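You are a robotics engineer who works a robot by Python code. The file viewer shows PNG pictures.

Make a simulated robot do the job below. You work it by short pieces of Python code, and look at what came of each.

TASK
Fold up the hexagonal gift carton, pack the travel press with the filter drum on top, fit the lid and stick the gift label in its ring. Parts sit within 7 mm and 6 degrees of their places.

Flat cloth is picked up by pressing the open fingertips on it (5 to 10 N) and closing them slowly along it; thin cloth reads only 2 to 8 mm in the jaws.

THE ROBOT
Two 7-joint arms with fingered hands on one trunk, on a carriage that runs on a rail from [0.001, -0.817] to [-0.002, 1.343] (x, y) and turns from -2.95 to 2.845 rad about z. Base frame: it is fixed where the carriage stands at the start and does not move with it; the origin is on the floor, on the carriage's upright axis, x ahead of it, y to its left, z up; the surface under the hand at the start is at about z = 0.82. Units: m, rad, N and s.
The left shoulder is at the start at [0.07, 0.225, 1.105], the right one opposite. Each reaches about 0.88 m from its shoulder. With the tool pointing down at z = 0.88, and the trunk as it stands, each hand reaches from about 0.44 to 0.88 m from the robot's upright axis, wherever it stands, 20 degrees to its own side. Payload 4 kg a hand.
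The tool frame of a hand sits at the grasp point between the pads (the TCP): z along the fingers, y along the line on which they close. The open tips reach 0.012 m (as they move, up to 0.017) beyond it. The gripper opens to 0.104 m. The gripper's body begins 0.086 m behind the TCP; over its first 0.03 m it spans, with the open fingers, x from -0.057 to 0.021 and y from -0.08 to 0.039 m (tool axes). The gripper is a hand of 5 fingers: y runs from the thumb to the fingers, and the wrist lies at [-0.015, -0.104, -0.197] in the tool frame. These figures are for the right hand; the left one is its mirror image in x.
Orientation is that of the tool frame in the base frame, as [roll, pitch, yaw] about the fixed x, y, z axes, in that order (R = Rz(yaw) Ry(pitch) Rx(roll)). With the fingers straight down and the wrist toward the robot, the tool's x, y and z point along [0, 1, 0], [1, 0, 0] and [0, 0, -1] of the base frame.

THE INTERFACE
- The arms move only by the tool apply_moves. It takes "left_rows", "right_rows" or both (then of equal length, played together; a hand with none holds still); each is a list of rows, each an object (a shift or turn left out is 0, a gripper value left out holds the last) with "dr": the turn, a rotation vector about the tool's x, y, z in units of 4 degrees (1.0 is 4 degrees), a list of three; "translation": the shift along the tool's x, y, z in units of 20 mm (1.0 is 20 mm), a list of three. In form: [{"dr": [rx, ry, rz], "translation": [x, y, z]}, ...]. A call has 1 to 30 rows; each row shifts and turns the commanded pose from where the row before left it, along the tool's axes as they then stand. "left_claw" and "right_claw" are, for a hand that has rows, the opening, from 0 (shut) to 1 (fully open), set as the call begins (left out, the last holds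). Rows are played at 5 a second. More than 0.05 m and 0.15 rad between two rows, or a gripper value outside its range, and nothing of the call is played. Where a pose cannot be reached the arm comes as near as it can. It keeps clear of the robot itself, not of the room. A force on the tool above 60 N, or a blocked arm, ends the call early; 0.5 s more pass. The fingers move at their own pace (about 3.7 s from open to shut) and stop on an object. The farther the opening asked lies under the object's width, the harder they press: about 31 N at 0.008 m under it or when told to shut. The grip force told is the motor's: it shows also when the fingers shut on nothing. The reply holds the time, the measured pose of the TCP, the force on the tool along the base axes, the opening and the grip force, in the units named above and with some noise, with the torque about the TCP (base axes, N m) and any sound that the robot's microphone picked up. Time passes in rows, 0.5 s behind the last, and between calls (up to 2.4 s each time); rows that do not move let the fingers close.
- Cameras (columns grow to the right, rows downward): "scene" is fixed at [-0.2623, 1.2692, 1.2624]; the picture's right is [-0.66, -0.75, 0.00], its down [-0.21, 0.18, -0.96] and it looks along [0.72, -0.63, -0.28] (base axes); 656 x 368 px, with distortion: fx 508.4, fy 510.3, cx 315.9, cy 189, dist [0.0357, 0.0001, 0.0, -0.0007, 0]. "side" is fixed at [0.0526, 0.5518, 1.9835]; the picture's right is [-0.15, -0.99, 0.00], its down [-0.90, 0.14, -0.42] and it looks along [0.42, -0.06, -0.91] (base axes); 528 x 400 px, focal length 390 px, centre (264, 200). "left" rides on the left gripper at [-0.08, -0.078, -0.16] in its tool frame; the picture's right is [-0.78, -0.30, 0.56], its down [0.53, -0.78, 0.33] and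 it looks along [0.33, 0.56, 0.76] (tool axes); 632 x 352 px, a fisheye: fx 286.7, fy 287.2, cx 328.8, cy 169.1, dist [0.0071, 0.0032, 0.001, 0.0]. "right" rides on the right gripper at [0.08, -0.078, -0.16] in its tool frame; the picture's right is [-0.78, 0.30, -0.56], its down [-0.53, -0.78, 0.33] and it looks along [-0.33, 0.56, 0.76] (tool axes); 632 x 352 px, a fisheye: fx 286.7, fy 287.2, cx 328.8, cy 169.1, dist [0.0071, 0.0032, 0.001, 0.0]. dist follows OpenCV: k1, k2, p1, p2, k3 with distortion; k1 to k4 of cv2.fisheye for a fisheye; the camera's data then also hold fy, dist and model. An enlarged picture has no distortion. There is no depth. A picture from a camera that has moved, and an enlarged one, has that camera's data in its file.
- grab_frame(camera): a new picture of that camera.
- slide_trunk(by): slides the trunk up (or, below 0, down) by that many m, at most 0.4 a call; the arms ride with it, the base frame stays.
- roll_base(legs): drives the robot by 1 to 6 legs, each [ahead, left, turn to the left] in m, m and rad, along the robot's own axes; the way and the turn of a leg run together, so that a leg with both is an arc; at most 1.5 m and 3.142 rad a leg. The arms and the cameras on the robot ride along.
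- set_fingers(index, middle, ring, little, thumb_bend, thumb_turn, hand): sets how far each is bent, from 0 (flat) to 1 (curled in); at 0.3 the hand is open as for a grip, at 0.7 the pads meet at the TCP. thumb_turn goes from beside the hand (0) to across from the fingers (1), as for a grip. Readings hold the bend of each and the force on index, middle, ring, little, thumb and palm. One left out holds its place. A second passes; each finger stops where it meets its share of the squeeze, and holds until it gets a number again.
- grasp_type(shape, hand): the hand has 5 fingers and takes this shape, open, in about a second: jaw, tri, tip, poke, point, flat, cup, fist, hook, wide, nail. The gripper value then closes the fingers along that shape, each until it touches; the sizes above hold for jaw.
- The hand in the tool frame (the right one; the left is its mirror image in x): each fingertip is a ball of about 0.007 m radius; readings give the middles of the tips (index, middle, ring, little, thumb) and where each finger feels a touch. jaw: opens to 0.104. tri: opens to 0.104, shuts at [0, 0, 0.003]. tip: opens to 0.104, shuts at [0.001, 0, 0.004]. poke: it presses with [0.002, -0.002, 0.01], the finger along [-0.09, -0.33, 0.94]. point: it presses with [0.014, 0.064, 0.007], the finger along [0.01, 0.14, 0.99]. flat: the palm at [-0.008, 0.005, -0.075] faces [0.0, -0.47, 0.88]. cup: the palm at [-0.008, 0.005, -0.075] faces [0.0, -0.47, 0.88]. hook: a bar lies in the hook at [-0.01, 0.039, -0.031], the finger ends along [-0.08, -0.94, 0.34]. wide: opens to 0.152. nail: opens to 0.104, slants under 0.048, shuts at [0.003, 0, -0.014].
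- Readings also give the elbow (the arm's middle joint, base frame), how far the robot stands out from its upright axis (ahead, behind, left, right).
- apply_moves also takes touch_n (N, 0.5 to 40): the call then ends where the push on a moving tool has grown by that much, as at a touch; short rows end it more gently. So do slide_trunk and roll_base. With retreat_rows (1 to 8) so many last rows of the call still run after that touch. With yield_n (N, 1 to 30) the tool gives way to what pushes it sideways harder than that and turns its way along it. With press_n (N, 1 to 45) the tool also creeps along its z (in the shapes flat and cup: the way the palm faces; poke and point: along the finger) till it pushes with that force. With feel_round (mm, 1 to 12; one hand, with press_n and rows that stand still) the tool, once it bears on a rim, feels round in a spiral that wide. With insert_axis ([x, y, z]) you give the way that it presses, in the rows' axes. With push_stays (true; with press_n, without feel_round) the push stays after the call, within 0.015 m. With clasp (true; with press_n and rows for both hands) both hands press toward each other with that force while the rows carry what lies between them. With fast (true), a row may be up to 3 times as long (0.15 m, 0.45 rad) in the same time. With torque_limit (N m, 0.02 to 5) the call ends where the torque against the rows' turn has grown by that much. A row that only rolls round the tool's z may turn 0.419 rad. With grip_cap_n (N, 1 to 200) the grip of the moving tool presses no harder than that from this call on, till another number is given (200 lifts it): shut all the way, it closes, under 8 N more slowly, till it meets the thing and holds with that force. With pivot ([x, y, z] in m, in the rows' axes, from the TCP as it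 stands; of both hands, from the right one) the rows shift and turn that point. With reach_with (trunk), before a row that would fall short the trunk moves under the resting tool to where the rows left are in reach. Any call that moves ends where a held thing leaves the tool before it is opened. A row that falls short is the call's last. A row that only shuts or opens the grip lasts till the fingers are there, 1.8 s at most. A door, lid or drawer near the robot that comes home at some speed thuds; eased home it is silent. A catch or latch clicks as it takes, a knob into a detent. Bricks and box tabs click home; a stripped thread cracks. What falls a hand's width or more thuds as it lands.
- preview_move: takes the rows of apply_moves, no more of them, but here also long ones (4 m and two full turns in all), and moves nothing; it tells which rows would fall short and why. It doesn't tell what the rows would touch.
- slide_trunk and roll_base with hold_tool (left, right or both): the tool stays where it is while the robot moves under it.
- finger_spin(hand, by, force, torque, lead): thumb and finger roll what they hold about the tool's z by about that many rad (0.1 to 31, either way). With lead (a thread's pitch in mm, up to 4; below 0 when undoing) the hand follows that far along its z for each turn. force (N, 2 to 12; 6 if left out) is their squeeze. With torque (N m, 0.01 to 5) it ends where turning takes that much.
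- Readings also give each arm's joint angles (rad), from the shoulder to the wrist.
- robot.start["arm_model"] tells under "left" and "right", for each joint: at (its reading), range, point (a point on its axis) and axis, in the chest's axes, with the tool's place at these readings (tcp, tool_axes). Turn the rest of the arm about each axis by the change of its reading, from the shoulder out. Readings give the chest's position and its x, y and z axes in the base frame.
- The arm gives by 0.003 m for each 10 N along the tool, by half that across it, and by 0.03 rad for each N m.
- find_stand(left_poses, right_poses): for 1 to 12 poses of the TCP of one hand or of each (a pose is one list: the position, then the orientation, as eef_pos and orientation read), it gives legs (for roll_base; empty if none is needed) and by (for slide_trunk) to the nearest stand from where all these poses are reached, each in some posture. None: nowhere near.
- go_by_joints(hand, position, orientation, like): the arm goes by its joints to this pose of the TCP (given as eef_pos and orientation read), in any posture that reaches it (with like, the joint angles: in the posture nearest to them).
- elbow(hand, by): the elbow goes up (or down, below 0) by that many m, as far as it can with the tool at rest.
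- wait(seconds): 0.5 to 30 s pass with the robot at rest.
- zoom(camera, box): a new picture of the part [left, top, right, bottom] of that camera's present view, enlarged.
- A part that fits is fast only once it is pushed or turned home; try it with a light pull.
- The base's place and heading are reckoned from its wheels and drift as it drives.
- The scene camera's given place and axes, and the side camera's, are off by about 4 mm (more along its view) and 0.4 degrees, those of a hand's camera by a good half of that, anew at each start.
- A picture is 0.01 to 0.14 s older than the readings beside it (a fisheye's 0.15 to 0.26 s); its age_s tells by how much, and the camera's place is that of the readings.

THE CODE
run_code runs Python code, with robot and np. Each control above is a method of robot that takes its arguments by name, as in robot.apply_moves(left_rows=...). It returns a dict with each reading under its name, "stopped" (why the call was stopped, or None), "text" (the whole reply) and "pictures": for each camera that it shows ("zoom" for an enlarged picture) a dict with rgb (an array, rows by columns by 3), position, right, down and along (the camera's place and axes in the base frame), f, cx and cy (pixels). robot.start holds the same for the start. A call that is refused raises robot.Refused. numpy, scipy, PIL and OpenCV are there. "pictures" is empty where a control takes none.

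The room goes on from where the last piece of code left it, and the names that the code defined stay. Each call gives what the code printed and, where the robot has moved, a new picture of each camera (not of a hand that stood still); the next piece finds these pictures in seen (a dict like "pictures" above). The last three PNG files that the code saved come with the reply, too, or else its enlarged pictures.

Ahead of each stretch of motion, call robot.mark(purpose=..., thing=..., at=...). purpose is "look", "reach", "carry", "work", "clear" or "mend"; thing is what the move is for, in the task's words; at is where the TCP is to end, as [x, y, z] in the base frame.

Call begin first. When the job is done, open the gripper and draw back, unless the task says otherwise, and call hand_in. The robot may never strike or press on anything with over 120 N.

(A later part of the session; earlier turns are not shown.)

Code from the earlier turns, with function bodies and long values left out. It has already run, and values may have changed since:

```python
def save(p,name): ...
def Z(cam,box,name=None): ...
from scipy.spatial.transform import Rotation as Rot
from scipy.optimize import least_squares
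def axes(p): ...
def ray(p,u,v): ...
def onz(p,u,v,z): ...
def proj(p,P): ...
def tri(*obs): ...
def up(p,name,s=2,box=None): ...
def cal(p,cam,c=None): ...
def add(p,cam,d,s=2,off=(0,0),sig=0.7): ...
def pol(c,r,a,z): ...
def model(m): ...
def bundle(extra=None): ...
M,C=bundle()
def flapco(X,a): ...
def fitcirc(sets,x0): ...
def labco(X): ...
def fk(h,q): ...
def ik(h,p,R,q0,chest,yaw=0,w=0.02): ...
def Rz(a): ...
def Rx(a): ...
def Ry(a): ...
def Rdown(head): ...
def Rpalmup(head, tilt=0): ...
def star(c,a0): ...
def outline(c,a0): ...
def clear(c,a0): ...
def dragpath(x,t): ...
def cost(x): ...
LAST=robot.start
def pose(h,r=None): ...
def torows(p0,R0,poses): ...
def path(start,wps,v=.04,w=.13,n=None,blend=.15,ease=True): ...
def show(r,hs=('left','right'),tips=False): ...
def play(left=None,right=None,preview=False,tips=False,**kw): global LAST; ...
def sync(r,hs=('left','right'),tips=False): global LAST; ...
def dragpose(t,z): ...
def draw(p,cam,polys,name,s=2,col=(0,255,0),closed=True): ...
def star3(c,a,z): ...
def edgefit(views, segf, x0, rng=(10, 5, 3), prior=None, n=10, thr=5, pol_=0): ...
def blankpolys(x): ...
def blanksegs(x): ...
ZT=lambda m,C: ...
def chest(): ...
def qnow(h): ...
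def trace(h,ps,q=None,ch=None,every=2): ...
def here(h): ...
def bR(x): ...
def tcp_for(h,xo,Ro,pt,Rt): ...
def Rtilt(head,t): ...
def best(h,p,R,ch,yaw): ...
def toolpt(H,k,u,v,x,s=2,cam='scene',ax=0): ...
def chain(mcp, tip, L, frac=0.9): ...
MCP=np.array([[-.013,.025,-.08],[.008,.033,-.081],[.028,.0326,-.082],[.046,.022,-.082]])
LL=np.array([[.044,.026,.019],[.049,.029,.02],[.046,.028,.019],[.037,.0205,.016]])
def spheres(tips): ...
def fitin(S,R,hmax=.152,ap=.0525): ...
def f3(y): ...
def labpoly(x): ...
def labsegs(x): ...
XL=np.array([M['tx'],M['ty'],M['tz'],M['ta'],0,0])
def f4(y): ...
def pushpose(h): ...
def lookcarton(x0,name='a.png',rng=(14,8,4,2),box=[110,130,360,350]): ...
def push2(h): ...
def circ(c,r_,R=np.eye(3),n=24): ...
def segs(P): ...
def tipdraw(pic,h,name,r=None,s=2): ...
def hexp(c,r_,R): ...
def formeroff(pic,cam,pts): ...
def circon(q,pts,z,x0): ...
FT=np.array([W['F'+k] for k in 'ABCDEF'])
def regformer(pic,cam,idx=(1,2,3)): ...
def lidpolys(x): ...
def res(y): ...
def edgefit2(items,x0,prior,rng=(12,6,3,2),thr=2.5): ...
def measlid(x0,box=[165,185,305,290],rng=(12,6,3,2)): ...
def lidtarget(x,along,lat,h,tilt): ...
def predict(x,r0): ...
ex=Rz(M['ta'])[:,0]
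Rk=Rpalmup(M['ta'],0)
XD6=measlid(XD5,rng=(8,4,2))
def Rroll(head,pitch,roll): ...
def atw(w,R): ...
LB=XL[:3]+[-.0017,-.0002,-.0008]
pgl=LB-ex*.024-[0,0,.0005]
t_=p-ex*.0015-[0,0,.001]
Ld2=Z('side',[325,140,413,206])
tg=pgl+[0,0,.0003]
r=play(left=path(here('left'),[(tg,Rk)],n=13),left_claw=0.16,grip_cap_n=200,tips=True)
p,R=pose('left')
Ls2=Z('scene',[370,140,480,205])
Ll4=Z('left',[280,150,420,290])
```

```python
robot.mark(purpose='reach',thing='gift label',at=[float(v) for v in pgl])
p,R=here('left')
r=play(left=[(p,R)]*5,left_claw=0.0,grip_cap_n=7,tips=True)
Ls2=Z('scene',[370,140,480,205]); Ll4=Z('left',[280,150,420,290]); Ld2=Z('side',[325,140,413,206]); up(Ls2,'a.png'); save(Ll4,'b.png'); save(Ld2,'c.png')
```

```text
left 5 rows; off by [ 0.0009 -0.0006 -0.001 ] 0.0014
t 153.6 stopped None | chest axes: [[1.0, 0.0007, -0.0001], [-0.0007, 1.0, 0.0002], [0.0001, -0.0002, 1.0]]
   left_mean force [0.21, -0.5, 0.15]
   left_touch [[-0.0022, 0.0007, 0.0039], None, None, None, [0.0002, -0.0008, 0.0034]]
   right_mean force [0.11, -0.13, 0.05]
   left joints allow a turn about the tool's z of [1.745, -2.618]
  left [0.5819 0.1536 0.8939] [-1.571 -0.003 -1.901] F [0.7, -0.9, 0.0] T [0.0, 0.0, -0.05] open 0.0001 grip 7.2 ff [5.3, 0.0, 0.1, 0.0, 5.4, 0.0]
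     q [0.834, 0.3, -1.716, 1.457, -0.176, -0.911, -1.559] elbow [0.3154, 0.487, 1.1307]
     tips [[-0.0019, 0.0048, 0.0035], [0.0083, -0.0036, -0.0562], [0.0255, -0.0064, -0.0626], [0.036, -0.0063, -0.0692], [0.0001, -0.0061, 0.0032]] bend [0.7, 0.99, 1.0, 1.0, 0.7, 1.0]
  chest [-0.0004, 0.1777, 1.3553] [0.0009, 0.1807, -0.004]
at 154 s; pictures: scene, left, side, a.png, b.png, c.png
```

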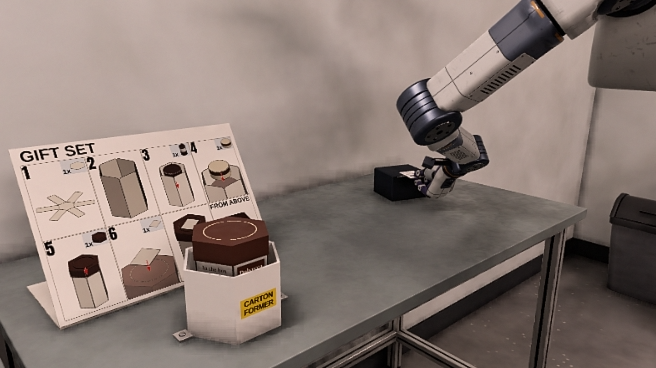

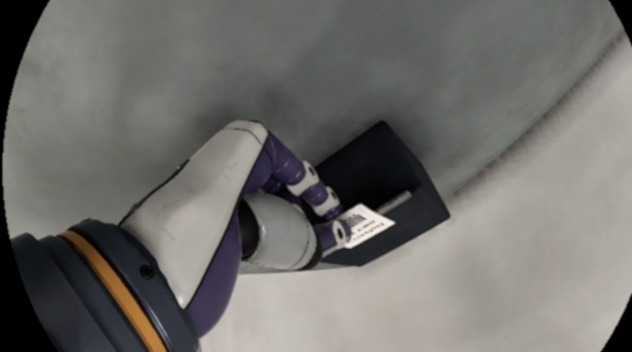

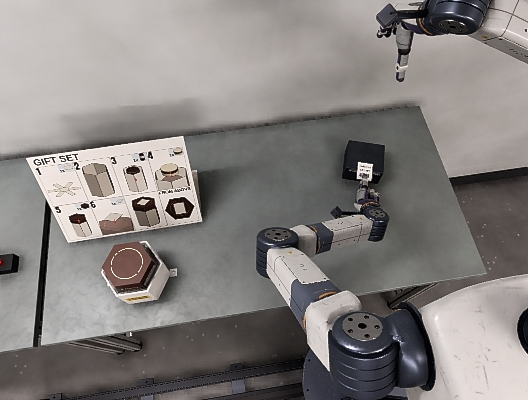

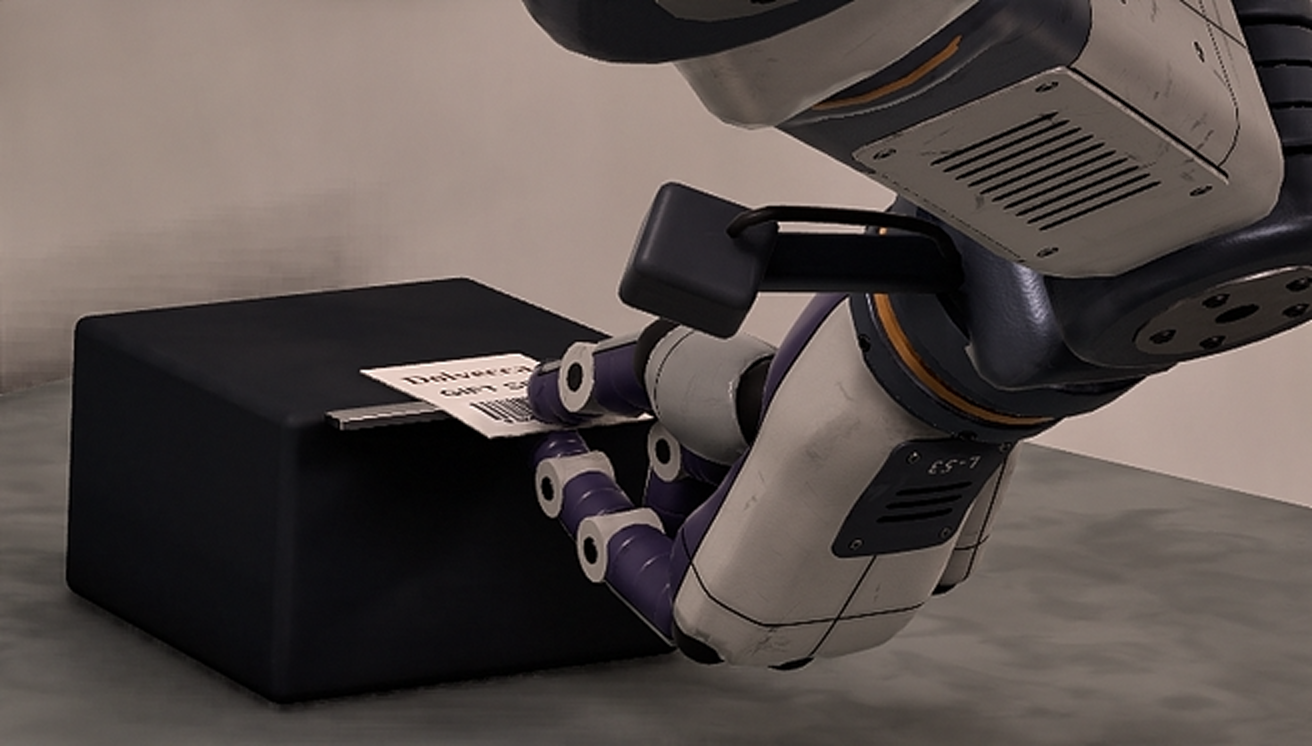

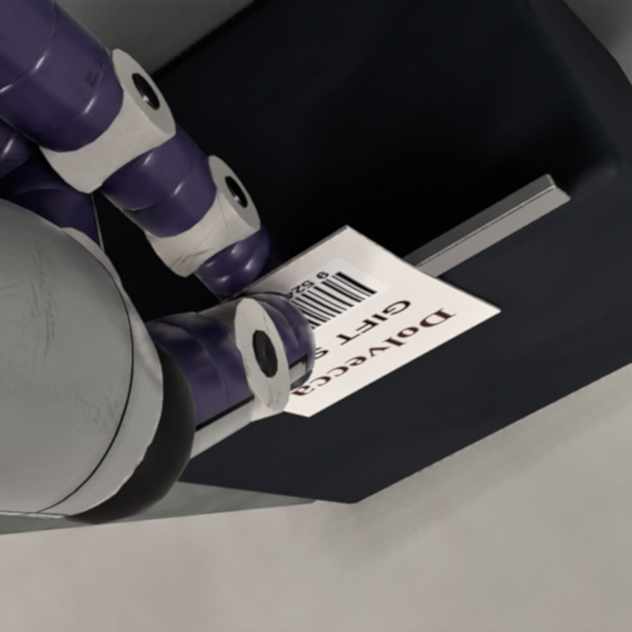

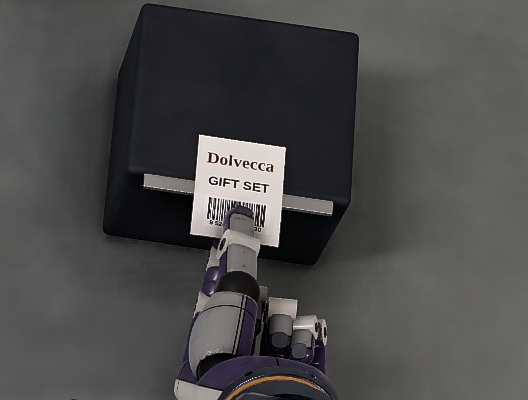

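```python
robot.mark(purpose='work',thing='gift label: peel it off the dispenser',at=[float(v) for v in pgl+[0,0,.045]])
p0,R0=here('left')
r=play(left=path((p0,R0),[(p0+[0,0,.013]+ex*.001,Rpalmup(M['ta'],10))],n=7),tips=True)
Ls2=Z('scene',[370,135,480,200]); Ll4=Z('left',[280,150,420,290]); Ld2=Z('side',[325,140,413,206]); up(Ls2,'a.png'); save(Ll4,'b.png'); draw(Ld2,'side',[labpoly(XL)],'c.png',1)
```

```text
left 7 rows; off by [-0.0009  0.0024  0.0017] 0.0088
t 155.5 stopped None | chest axes: [[1.0, 0.0008, 0.0], [-0.0008, 1.0, -0.0002], [0.0, 0.0002, 1.0]]
   left_touch [[-0.0012, 0.0004, 0.0032], None, None, None, [-0.0009, 0.0, 0.0032]]
   left joints allow a turn about the tool's z of [2.443, -4.014]
  left [0.5819 0.1557 0.9086] [-1.749  0.008 -1.899] F [0.2, -0.9, 0.3] T [0.03, 0.0, 0.04] open 0.0001 grip 6.9 ff [5.7, 0.1, 0.0, 0.0, 5.4, 0.0]
     q [0.942, 0.302, -1.721, 1.52, 0.169, -0.981, -1.74] elbow [0.3346, 0.4829, 1.1596]
     tips [[-0.0029, 0.0046, 0.0028], [0.008, -0.0035, -0.0576], [0.0245, -0.005, -0.0649], [0.0372, -0.0058, -0.071], [0.0001, -0.0061, 0.0032]] bend [0.7, 1.0, 1.0, 1.0, 0.7, 1.0]
  chest [-0.0006, 0.1782, 1.3553] [0.0009, 0.1808, -0.004]
at 156 s; pictures: scene, left, side, a.png, b.png, c.png
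```

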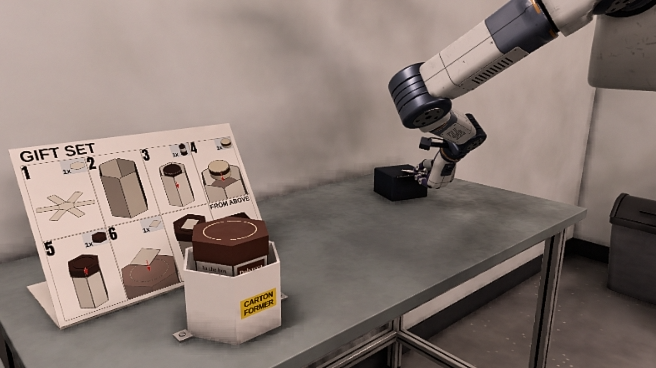

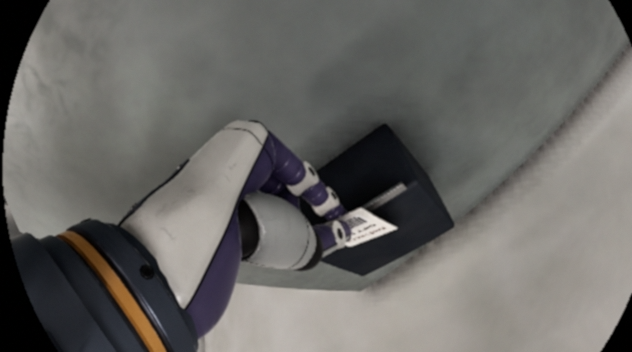

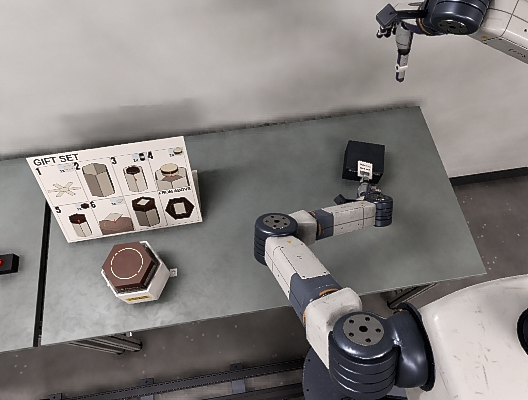

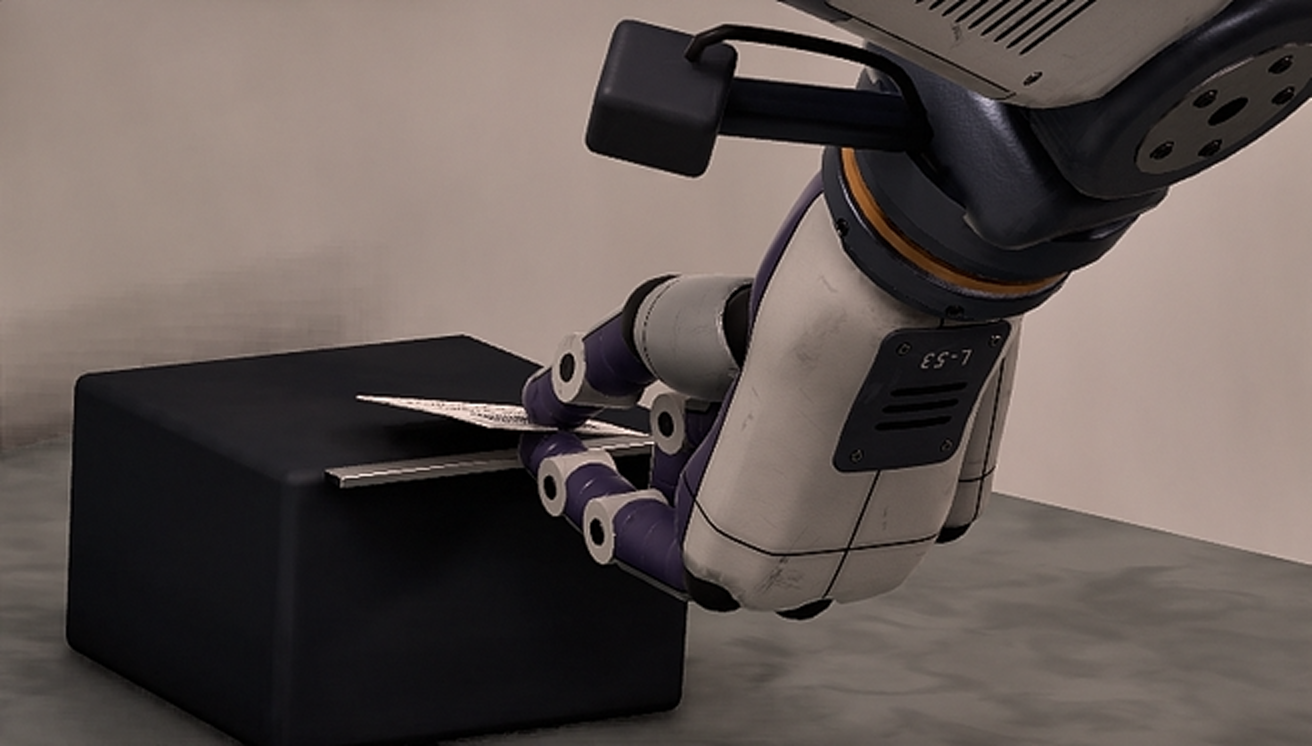

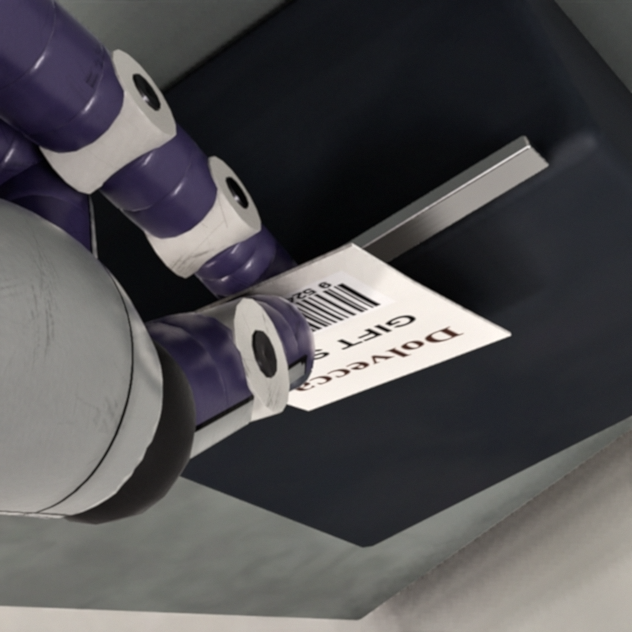

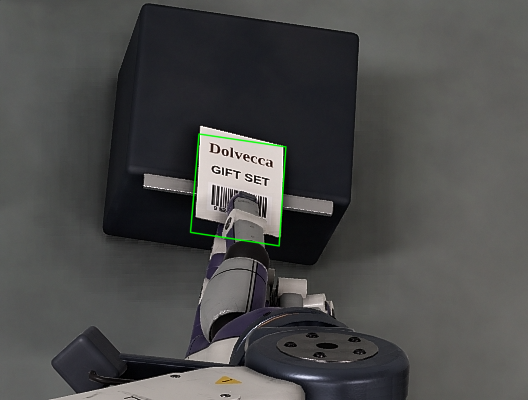

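```python
p,R=here('left')
r=play(left=path((p,R),[(p+[0,0,.05]-ex*.008,Rpalmup(M['ta']+3,16))],n=7),tips=True)
Ls2=Z('scene',[370,115,480,180]); Ll4=Z('left',[280,150,420,290]); Ld2=Z('side',[325,135,413,201]); up(Ls2,'a.png'); up(Ll4,'b.png'); up(Ld2,'c.png')
```

```text
left 7 rows; off by [ 0.0011 -0.0022 -0.0017] 0.0078
t 157.4 stopped None | chest axes: [[1.0, 0.0007, 0.0], [-0.0007, 1.0, 0.0], [0.0, 0.0, 1.0]]
   left_touch [[-0.0022, 0.0, 0.003], None, None, None, [-0.0001, 0.0002, 0.0032]]
   left joints allow a turn about the tool's z of [2.269, -4.014]
  left [0.5754 0.1561 0.9569] [-1.844 -0.003 -1.85 ] F [0.9, 0.2, 0.3] T [0.02, 0.02, 0.01] open 0.0001 grip 6.7 ff [5.7, 0.0, 0.1, 0.0, 5.6, 0.0]
     q [1.033, 0.321, -1.669, 1.656, 0.384, -1.147, -1.796] elbow [0.3507, 0.4894, 1.185]
     tips [[-0.0029, 0.0046, 0.0028], [0.0084, -0.0017, -0.0592], [0.0249, -0.0042, -0.0664], [0.0372, -0.0058, -0.071], [0.0001, -0.0061, 0.0032]] bend [0.7, 1.0, 1.0, 1.0, 0.7, 1.0]
  chest [-0.0005, 0.1779, 1.3553] [0.0009, 0.1807, -0.004]
at 157 s; pictures: scene, left, side, a.png, b.png, c.png
```

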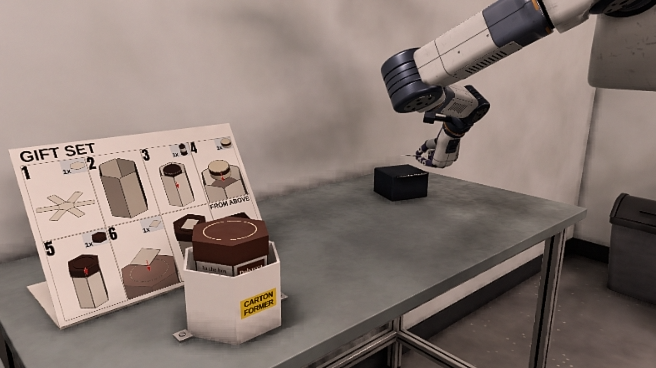

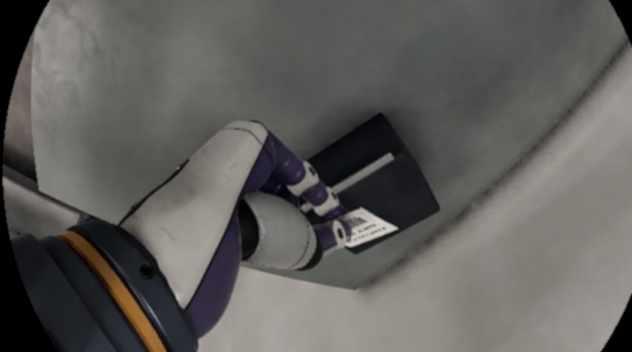

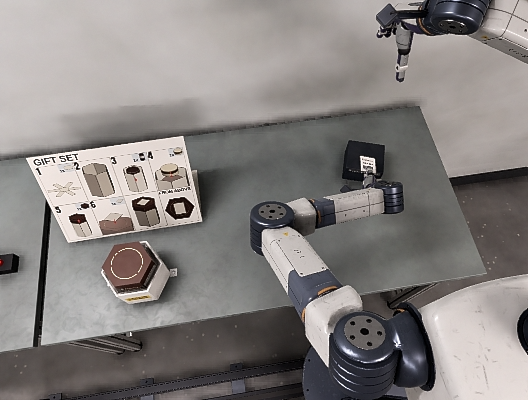

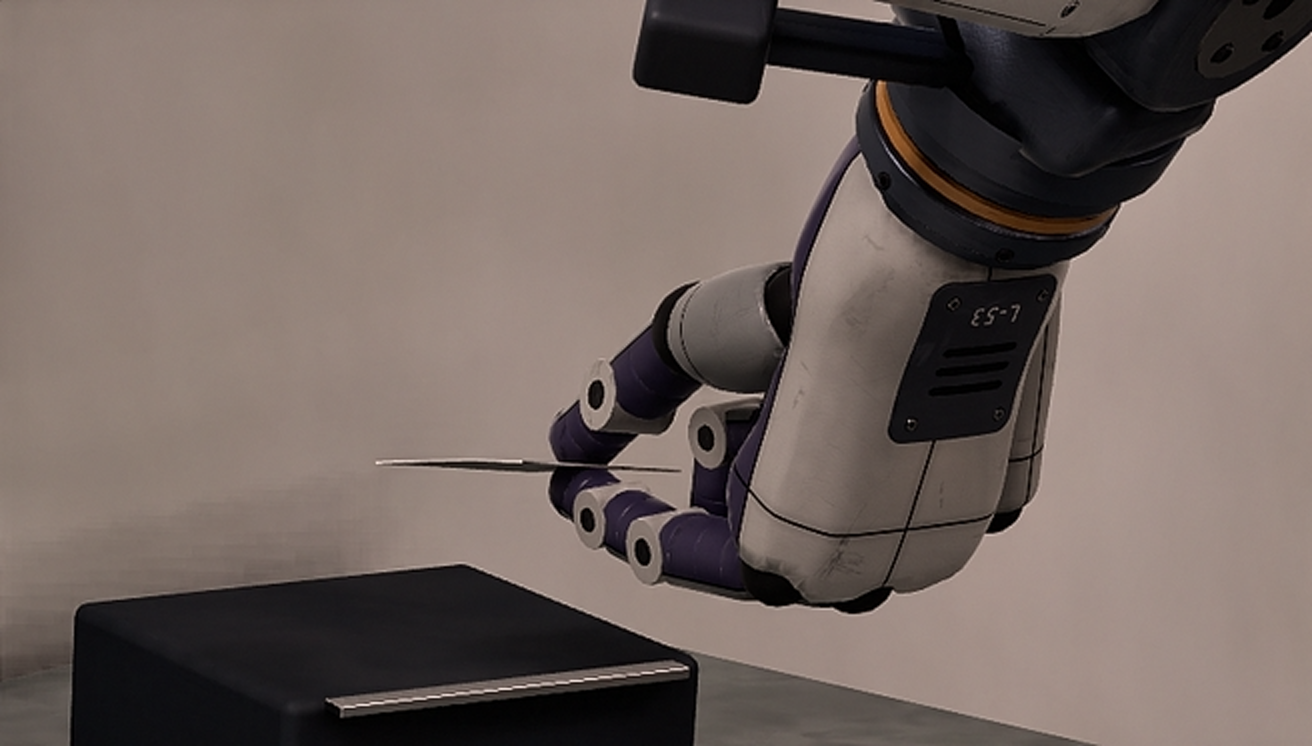

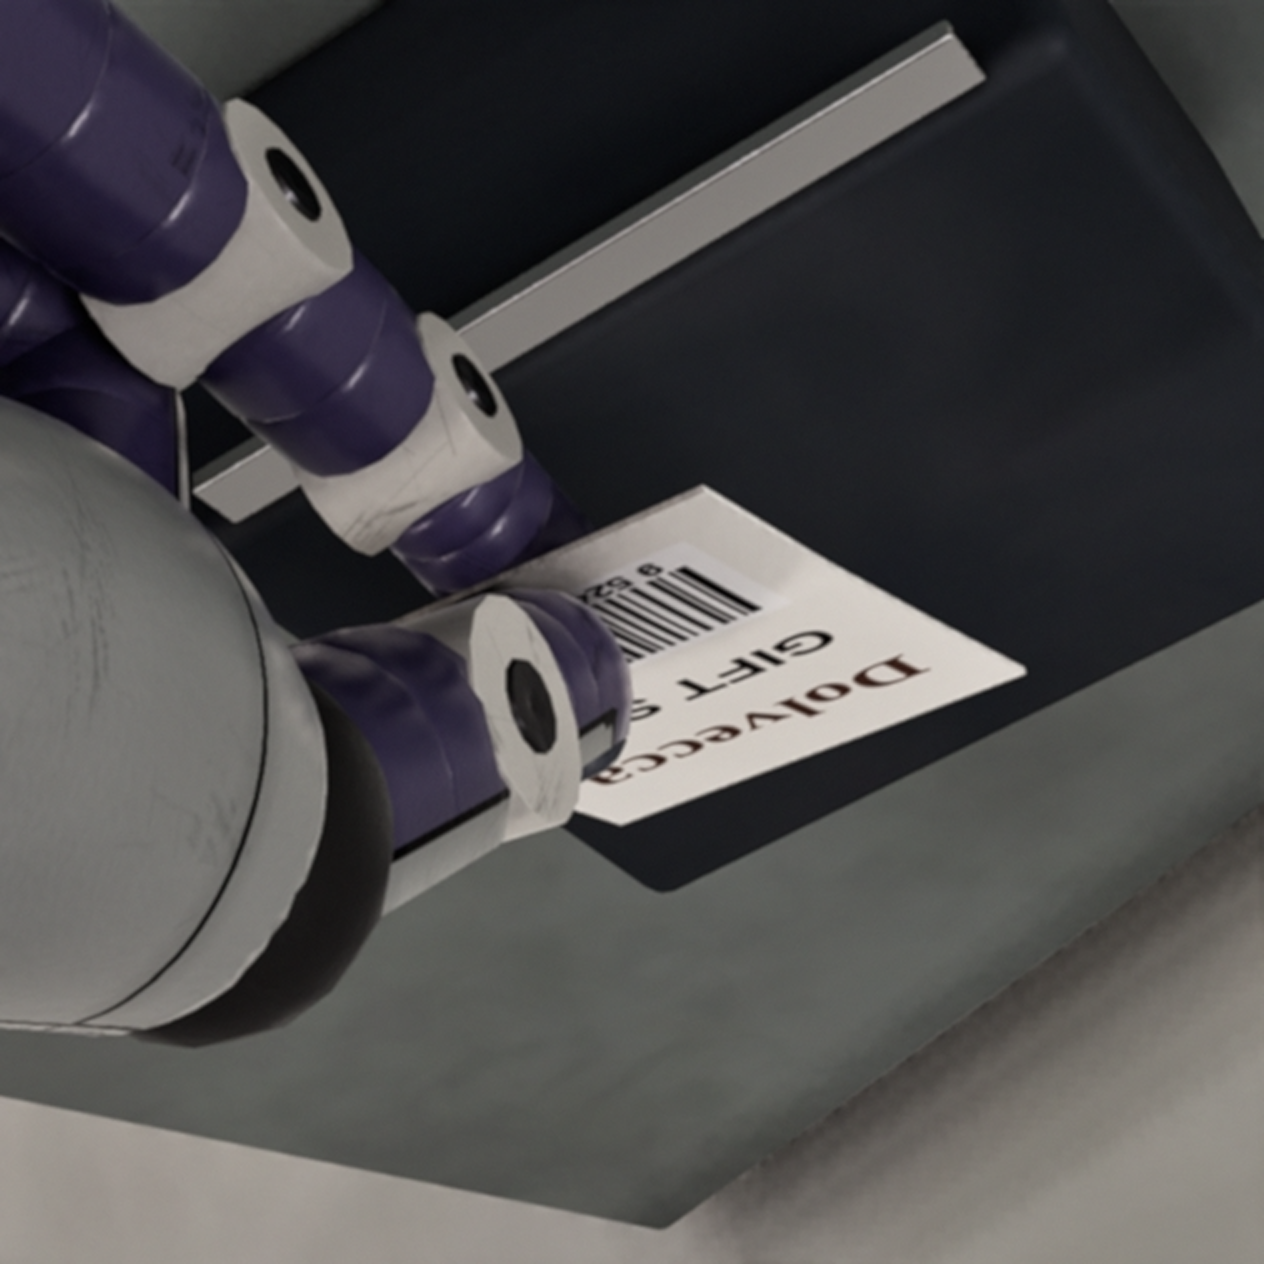

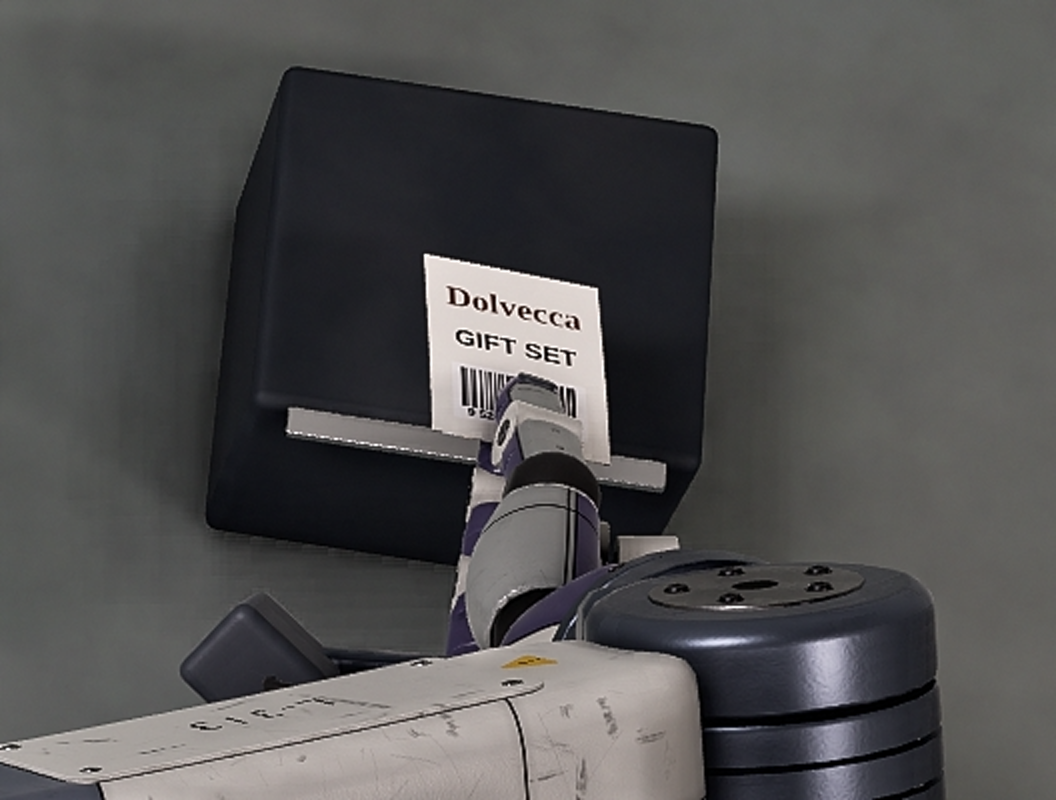

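```python
IDX=dict(TL=0,TR=1,BR=2,BL=3)
def fitlab(obs,x0):
    def res(x):
        P=labpoly(x); r_=[]
        for pic,cam,d in obs:
            q=cal(pic,cam)
            for k,uv in d.items(): r_+=list((proj(q,P[IDX[k]]+(x[6:9] if cam=='left' else 0))[0]-np.array(uv)/2)/(1.5 if cam=='left' else 1))
        return np.r_[r_,x[6:9]/.002]
    s=least_squares(res,np.r_[x0[:6],0,0,0],x_scale='jac'); print(s.x,'max res',np.abs(s.fun).max().round(2)); return s.x
XA=fitlab([(Ls2,'scene',dict(TL=(376,463),BL=(522,461),BR=(681,470))),(Ld2,'side',dict(TL=(424,253),TR=(597,288),BR=(611,464),BL=(433,428))),(Ll4,'left',dict(BL=(704,486),TL=(1027,672),TR=(621,825)))],[.6,.15,.95,-16,16,12])
p,R=pose('left'); Lp=R.T@(XA[:3]+[-.0013,0,-.0008]-p); LR=R.T@bR(XA); print(Lp,LR)
LC=np.array([XD6[0],XD6[1],XD6[2]]); OF=np.array([.0007,-.001,0])
def labtarget(pitch,h,back=0,head=60):
    Rt=Rz(head)@Ry(pitch); far=LC+OF+Rz(head)@[M['tl']/2-back,0,h]; c=far-Rt[:,0]*M['tl']/2; Rh=Rt@LR.T; return c-Rh@Lp,Rh
tips=np.array(LAST['left_fingertips']); ch_=chain(MCP[0],tips[0],LL[0]); print(ch_)
Sx=np.array([[*ch_[0],.01],[*ch_[1],.0095],[*tips[0],.0075],[*MCP[0],.012],[*MCP[1],.012],[.009,.026,-.034,.0105],[.009,0,-.028,.01]])
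for pitch in (26,30,34):
    pt,Rh=labtarget(pitch,0); print(pitch,((pt+Sx[:,:3]@Rh.T)[:,2]-Sx[:,3]-LC[2]).round(4))
pt,Rh=labtarget(32,.018)
wps=[atw([.37,.45,1.22],Rpalmup(12,22)),(pt+[.04,-.07,.035],Rz(-12)@Rh),(pt,Rh)]
pp=path(here('left'),wps,v=.034,w=.12); print(len(pp)); trace('left',pp,every=3); play(left=pp,preview=True);
```

```text
[  0.6      0.1508   0.9505 -15.5851  11.6268   7.7486   0.0002  -0.0003   0.001 ] max res 1.1
[-0.0013  0.0004  0.0249] [[-0.0076 -0.9906  0.1363]
 [-0.0702 -0.1354 -0.9883]
 [ 0.9975 -0.0171 -0.0685]]
[[-0.008   0.0261 -0.036 ]
 [-0.0051  0.0169 -0.0117]
 [-0.0029  0.0046  0.0028]]
26 [0.011  0.0075 0.0131 0.0312 0.0275 0.0116 0.0314]
30 [0.0174 0.0122 0.0165 0.0402 0.0368 0.0179 0.0364]
34 [0.0237 0.0168 0.0197 0.049  0.0458 0.024  0.0411]
24
0 tcp [0.574 0.171 0.959] q [ 1.03  0.36 -1.66  1.69  0.38 -1.16 -1.78] err 0.0 elb [0.35 0.5  1.19] wr [0.45 0.19 1.07] cam [0.47 0.28 1.08]
3 tcp [0.562 0.268 0.972] q [ 1.04  0.59 -1.64  1.87  0.41 -1.21 -1.73] err 0.0 elb [0.32 0.57 1.2 ] wr [0.44 0.27 1.09] cam [0.44 0.36 1.09]
6 tcp [0.551 0.365 0.985] q [ 1.05  0.81 -1.61  1.99  0.47 -1.21 -1.7 ] err 0.0 elb [0.28 0.64 1.23] wr [0.43 0.35 1.1 ] cam [0.42 0.44 1.11]
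9 tcp [0.539 0.462 0.998] q [ 1.06  1.04 -1.58  2.05  0.55 -1.16 -1.71] err 0.0 elb [0.24 0.69 1.26] wr [0.43 0.43 1.12] cam [0.41 0.52 1.13]
12 tcp [0.514 0.556 1.013] q [ 1.08  1.26 -1.55  2.07  0.69 -1.09 -1.72] err 0.0 elb [0.18 0.72 1.3 ] wr [0.41 0.51 1.14] cam [0.38 0.6  1.15]
15 tcp [0.48  0.647 1.03 ] q [ 1.1   1.47 -1.52  2.04  0.9  -1.02 -1.76] err 0.0 elb [0.12 0.74 1.33] wr [0.4  0.59 1.17] cam [0.34 0.67 1.17]
18 tcp [0.445 0.738 1.046] q [ 1.13  1.62 -1.5   1.92  1.15 -0.98 -1.88] err 0.0 elb [0.07 0.74 1.36] wr [0.38 0.68 1.19] cam [0.31 0.74 1.19]
21 tcp [0.406 0.824 1.04 ] q [ 1.12  1.69 -1.52  1.74  1.31 -0.94 -1.94] err 0.0 elb [0.05 0.74 1.37] wr [0.36 0.76 1.19] cam [0.28 0.81 1.19]
23 tcp [0.386 0.861 1.022] q [ 1.09  1.7  -1.56  1.65  1.34 -0.88 -1.92] err 0.0 elb [0.05 0.74 1.37] wr [0.35 0.79 1.17] cam [0.26 0.83 1.17]
every row is in reach
left fingertips at the last pose, as now bent (base frame): [[0.381, 0.862, 1.017], [0.366, 0.818, 1.061], [0.379, 0.807, 1.069], [0.388, 0.799, 1.075], [0.385, 0.867, 1.027]]
at 157 s; pictures: scene, side
```

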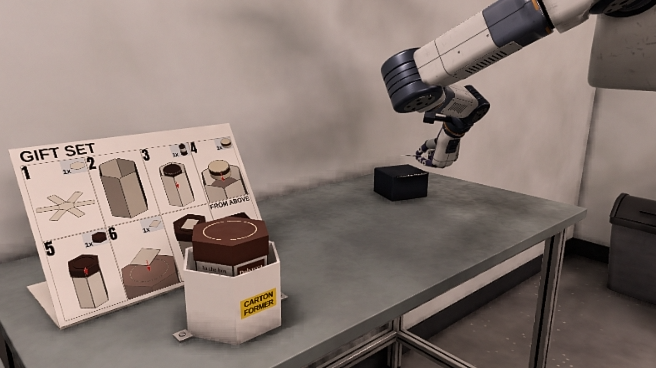

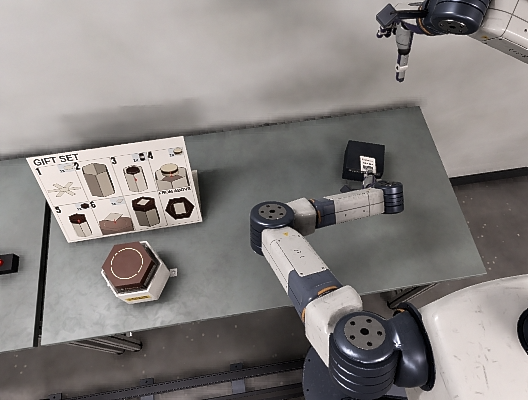

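```python
robot.mark(purpose='carry',thing='gift label to the ring on the lid',at=[float(v) for v in labtarget(32,-.008)[0]])
r=play(left=pp,tips=True)
def labpics():
    global Ls2,Ll4,Ld2
    Ls2=Z('scene',[177,190,287,252]); Ll4=Z('left',[270,120,450,300]); Ld2=Z('side',[85,230,173,296]); up(Ls2,'a.png'); up(Ll4,'b.png'); up(Ld2,'c.png')
labpics()
```

```text
left 24 rows; off by [-0.0026 -0.0003  0.0029] 0.0057
t 162.7 stopped None | chest axes: [[1.0, 0.0007, -0.0002], [-0.0007, 1.0, 0.0], [0.0002, 0.0, 1.0]]
   left_touch [[-0.0018, 0.0004, 0.0031], None, None, None, [-0.0018, -0.0004, 0.003]]
   left joints allow a turn about the tool's z of [2.094, -1.92]
  left [0.3829 0.8606 1.0247] [-2.206 -0.115 -0.457] F [-0.4, -0.1, 0.5] T [0.01, -0.03, 0.01] open 0.0001 grip 7.1 ff [5.6, 0.1, 0.1, 0.0, 5.7, 0.0]
     q [1.101, 1.707, -1.56, 1.663, 1.339, -0.887, -1.923] elbow [0.0474, 0.7406, 1.3669]
     tips [[-0.0029, 0.0046, 0.0028], [0.0084, -0.0017, -0.0592], [0.0249, -0.0042, -0.0664], [0.0372, -0.0058, -0.071], [-0.0008, -0.0057, 0.0032]] bend [0.7, 1.0, 1.0, 1.0, 0.7, 1.0]
  chest [-0.0003, 0.178, 1.3549] [0.0009, 0.1807, -0.004]
at 163 s; pictures: scene, left, side, a.png, b.png, c.png
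```

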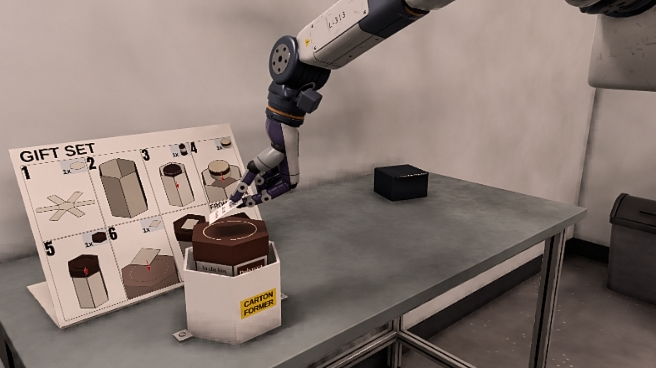

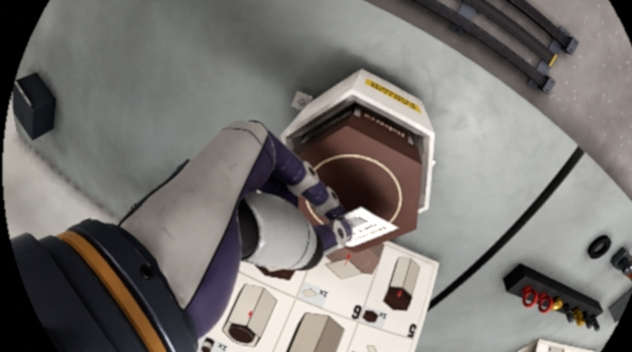

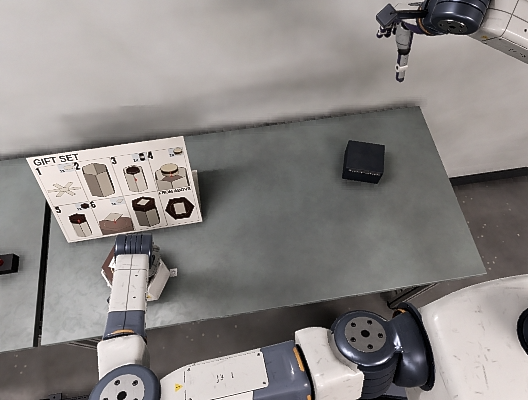

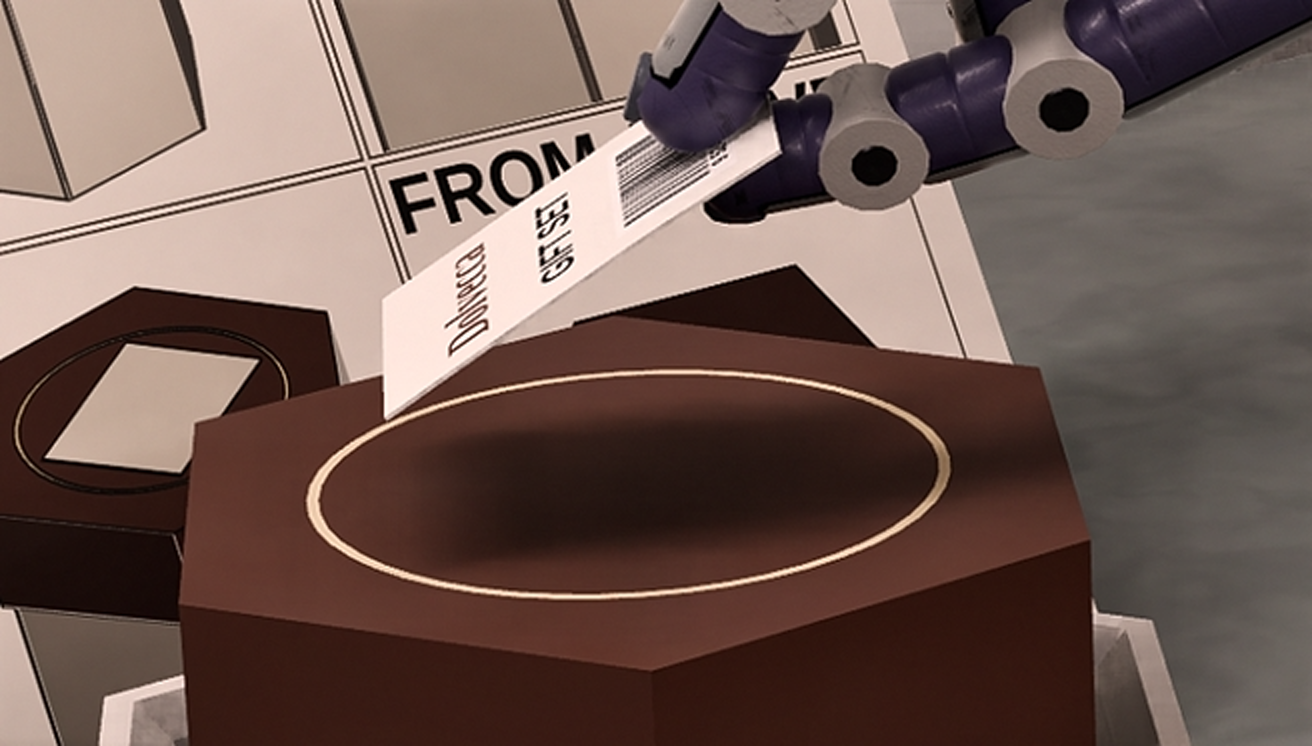

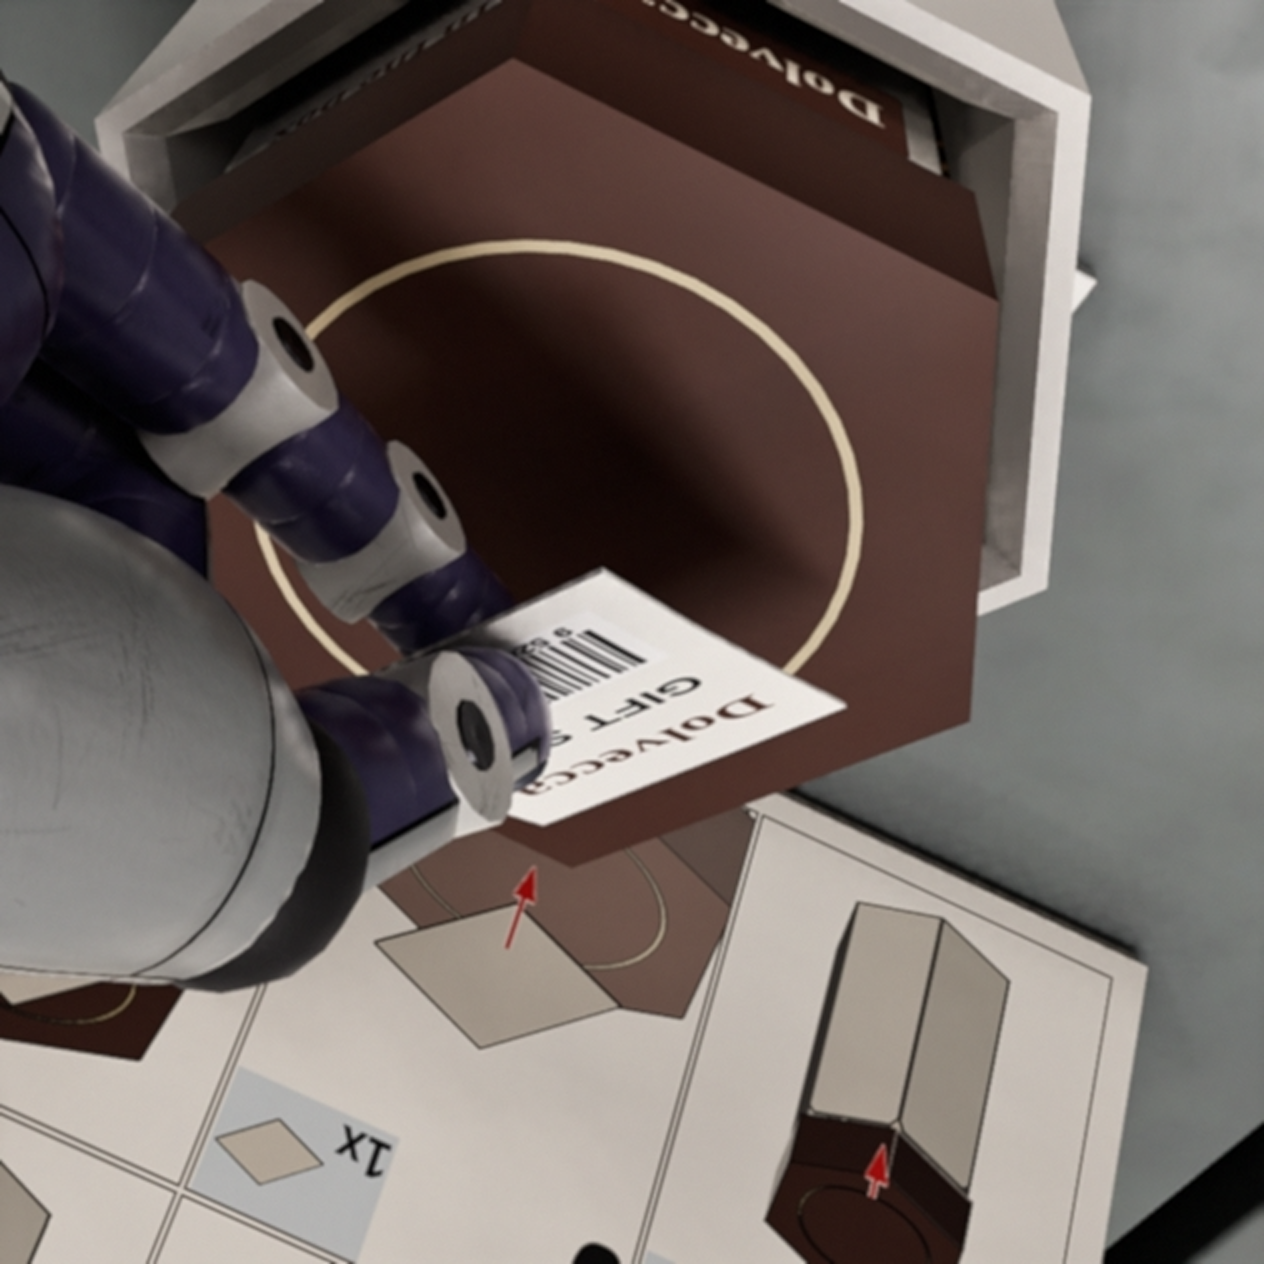

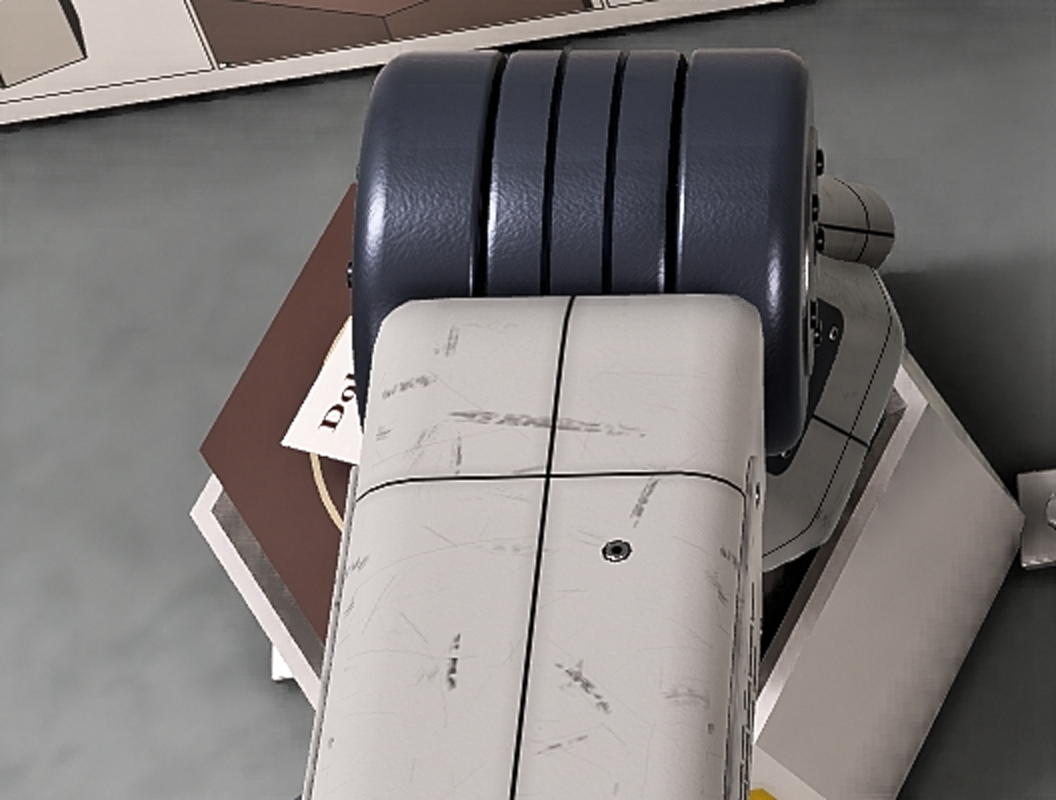

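```python
XLid=np.r_[XD6[:3],XD6[3],0,0]
def reglid(pic,edges=((2,3),(1,2),(0,1))):
    q=cal(pic,'left'); c=q['position']; t,b,ring=lidpolys(XLid)
    def T(S,x): S=np.array(S); return (S-c)@Rot.from_rotvec(x[3:]).as_matrix().T+c+x[:3]
    x=edgefit2([(q,lambda x:T([[t[i],t[j]] for i,j in edges]+[[FT[4],FT[5]]],x),'e'),(q,lambda x:T(segs(ring),x),'ridge')],np.zeros(6),[.002]*3+[.003]*3,rng=(12,6,3,2)); print('cam',x)
    Ri=Rot.from_rotvec(x[3:]).as_matrix().T; q=dict(q); q['position']=c-Ri@x[:3]
    for k in('right','down','along'): q[k]=Ri@q[k]
    return q
def lidco(X): return Rz(-60)@(X-LC)
ql=reglid(Ll4); qs=cal(Ls2,'scene'); qd=cal(Ld2,'side'); CO={}
for k,obs in dict(TL=[(qs,385,416),(ql,847,705),(qd,280,445)],TR=[(qs,383,300),(ql,543,826)],BL=[(qs,780,150),(ql,603,568)]).items():
    X,e=tri(*[(a,u/2,v/2) for a,u,v in obs]); CO[k]=X; print(k,lidco(X),np.round(e,4))
def labframe(CO):
    ey=CO['TL']-CO['TR']; ey/=np.linalg.norm(ey); e_=CO['TL']-CO['BL']; e_/=np.linalg.norm(e_); U,_,V=np.linalg.svd(np.c_[e_,ey,np.cross(e_,ey)]); return (CO['TL']+CO['TR'])/2,U@V
far,Rlab=labframe(CO); print(lidco(far),Rot.from_matrix(Rlab).as_euler('ZYX',degrees=True),np.linalg.norm(CO['TL']-CO['TR']),np.linalg.norm(CO['TL']-CO['BL']))
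```

```text
fit pts [54, 61] median res 0.28
cam [ 0.0034 -0.0035  0.0019  0.0047  0.0045  0.0017]
TL [0.0308 0.028  0.0214] [0.0001 0.0001 0.0001]
TR [ 0.0314 -0.0183  0.0212] [0.0003 0.0003]
BL [-0.02    0.0277  0.0534] [0.0002 0.0002]
[0.0311 0.0049 0.0213] [60.6386 32.2069  0.1124] 0.04628690126331358 0.05998994101149035
at 163 s; pictures: none, as the robot has not moved
```

```python
def labmove(far,Rlab,along,h,pitch=32,lat=0): return tcp_for('left',far,Rlab,LC+Rz(60)@[along,lat,h],Rz(60)@Ry(pitch))
r=play(left=path(here('left'),[labmove(far,Rlab,.0302,.012),labmove(far,Rlab,.0302,.0045)],n=6,blend=0),tips=True)
labpics()
```

```text
left 6 rows; off by [0.0004 0.0007 0.0006] 0.005
t 164.0 stopped None | chest axes: [[1.0, 0.0007, 0.0], [-0.0007, 1.0, -0.0001], [0.0, 0.0001, 1.0]]
   left_touch [[-0.0021, -0.0003, 0.0032], None, None, None, [-0.002, -0.0005, 0.0032]]
   left joints allow a turn about the tool's z of [2.269, -0.873]
  left [0.3865 0.8582 1.0083] [-2.198 -0.118 -0.47 ] F [0.0, 0.2, 0.6] T [-0.01, 0.0, -0.03] open 0.0001 grip 6.6 ff [5.6, 0.1, 0.0, 0.1, 5.6, 0.1]
     q [1.077, 1.676, -1.58, 1.644, 1.312, -0.841, -1.895] elbow [0.0574, 0.7453, 1.363]
     tips [[-0.0029, 0.0046, 0.0028], [0.0084, -0.0017, -0.0592], [0.0249, -0.0042, -0.0664], [0.0372, -0.0058, -0.071], [-0.0008, -0.0057, 0.0032]] bend [0.7, 1.0, 1.0, 1.0, 0.7, 1.0]
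  chest [-0.0005, 0.178, 1.3549] [0.0009, 0.1807, -0.004]
at 164 s; pictures: scene, left, side, a.png, b.png, c.png
```

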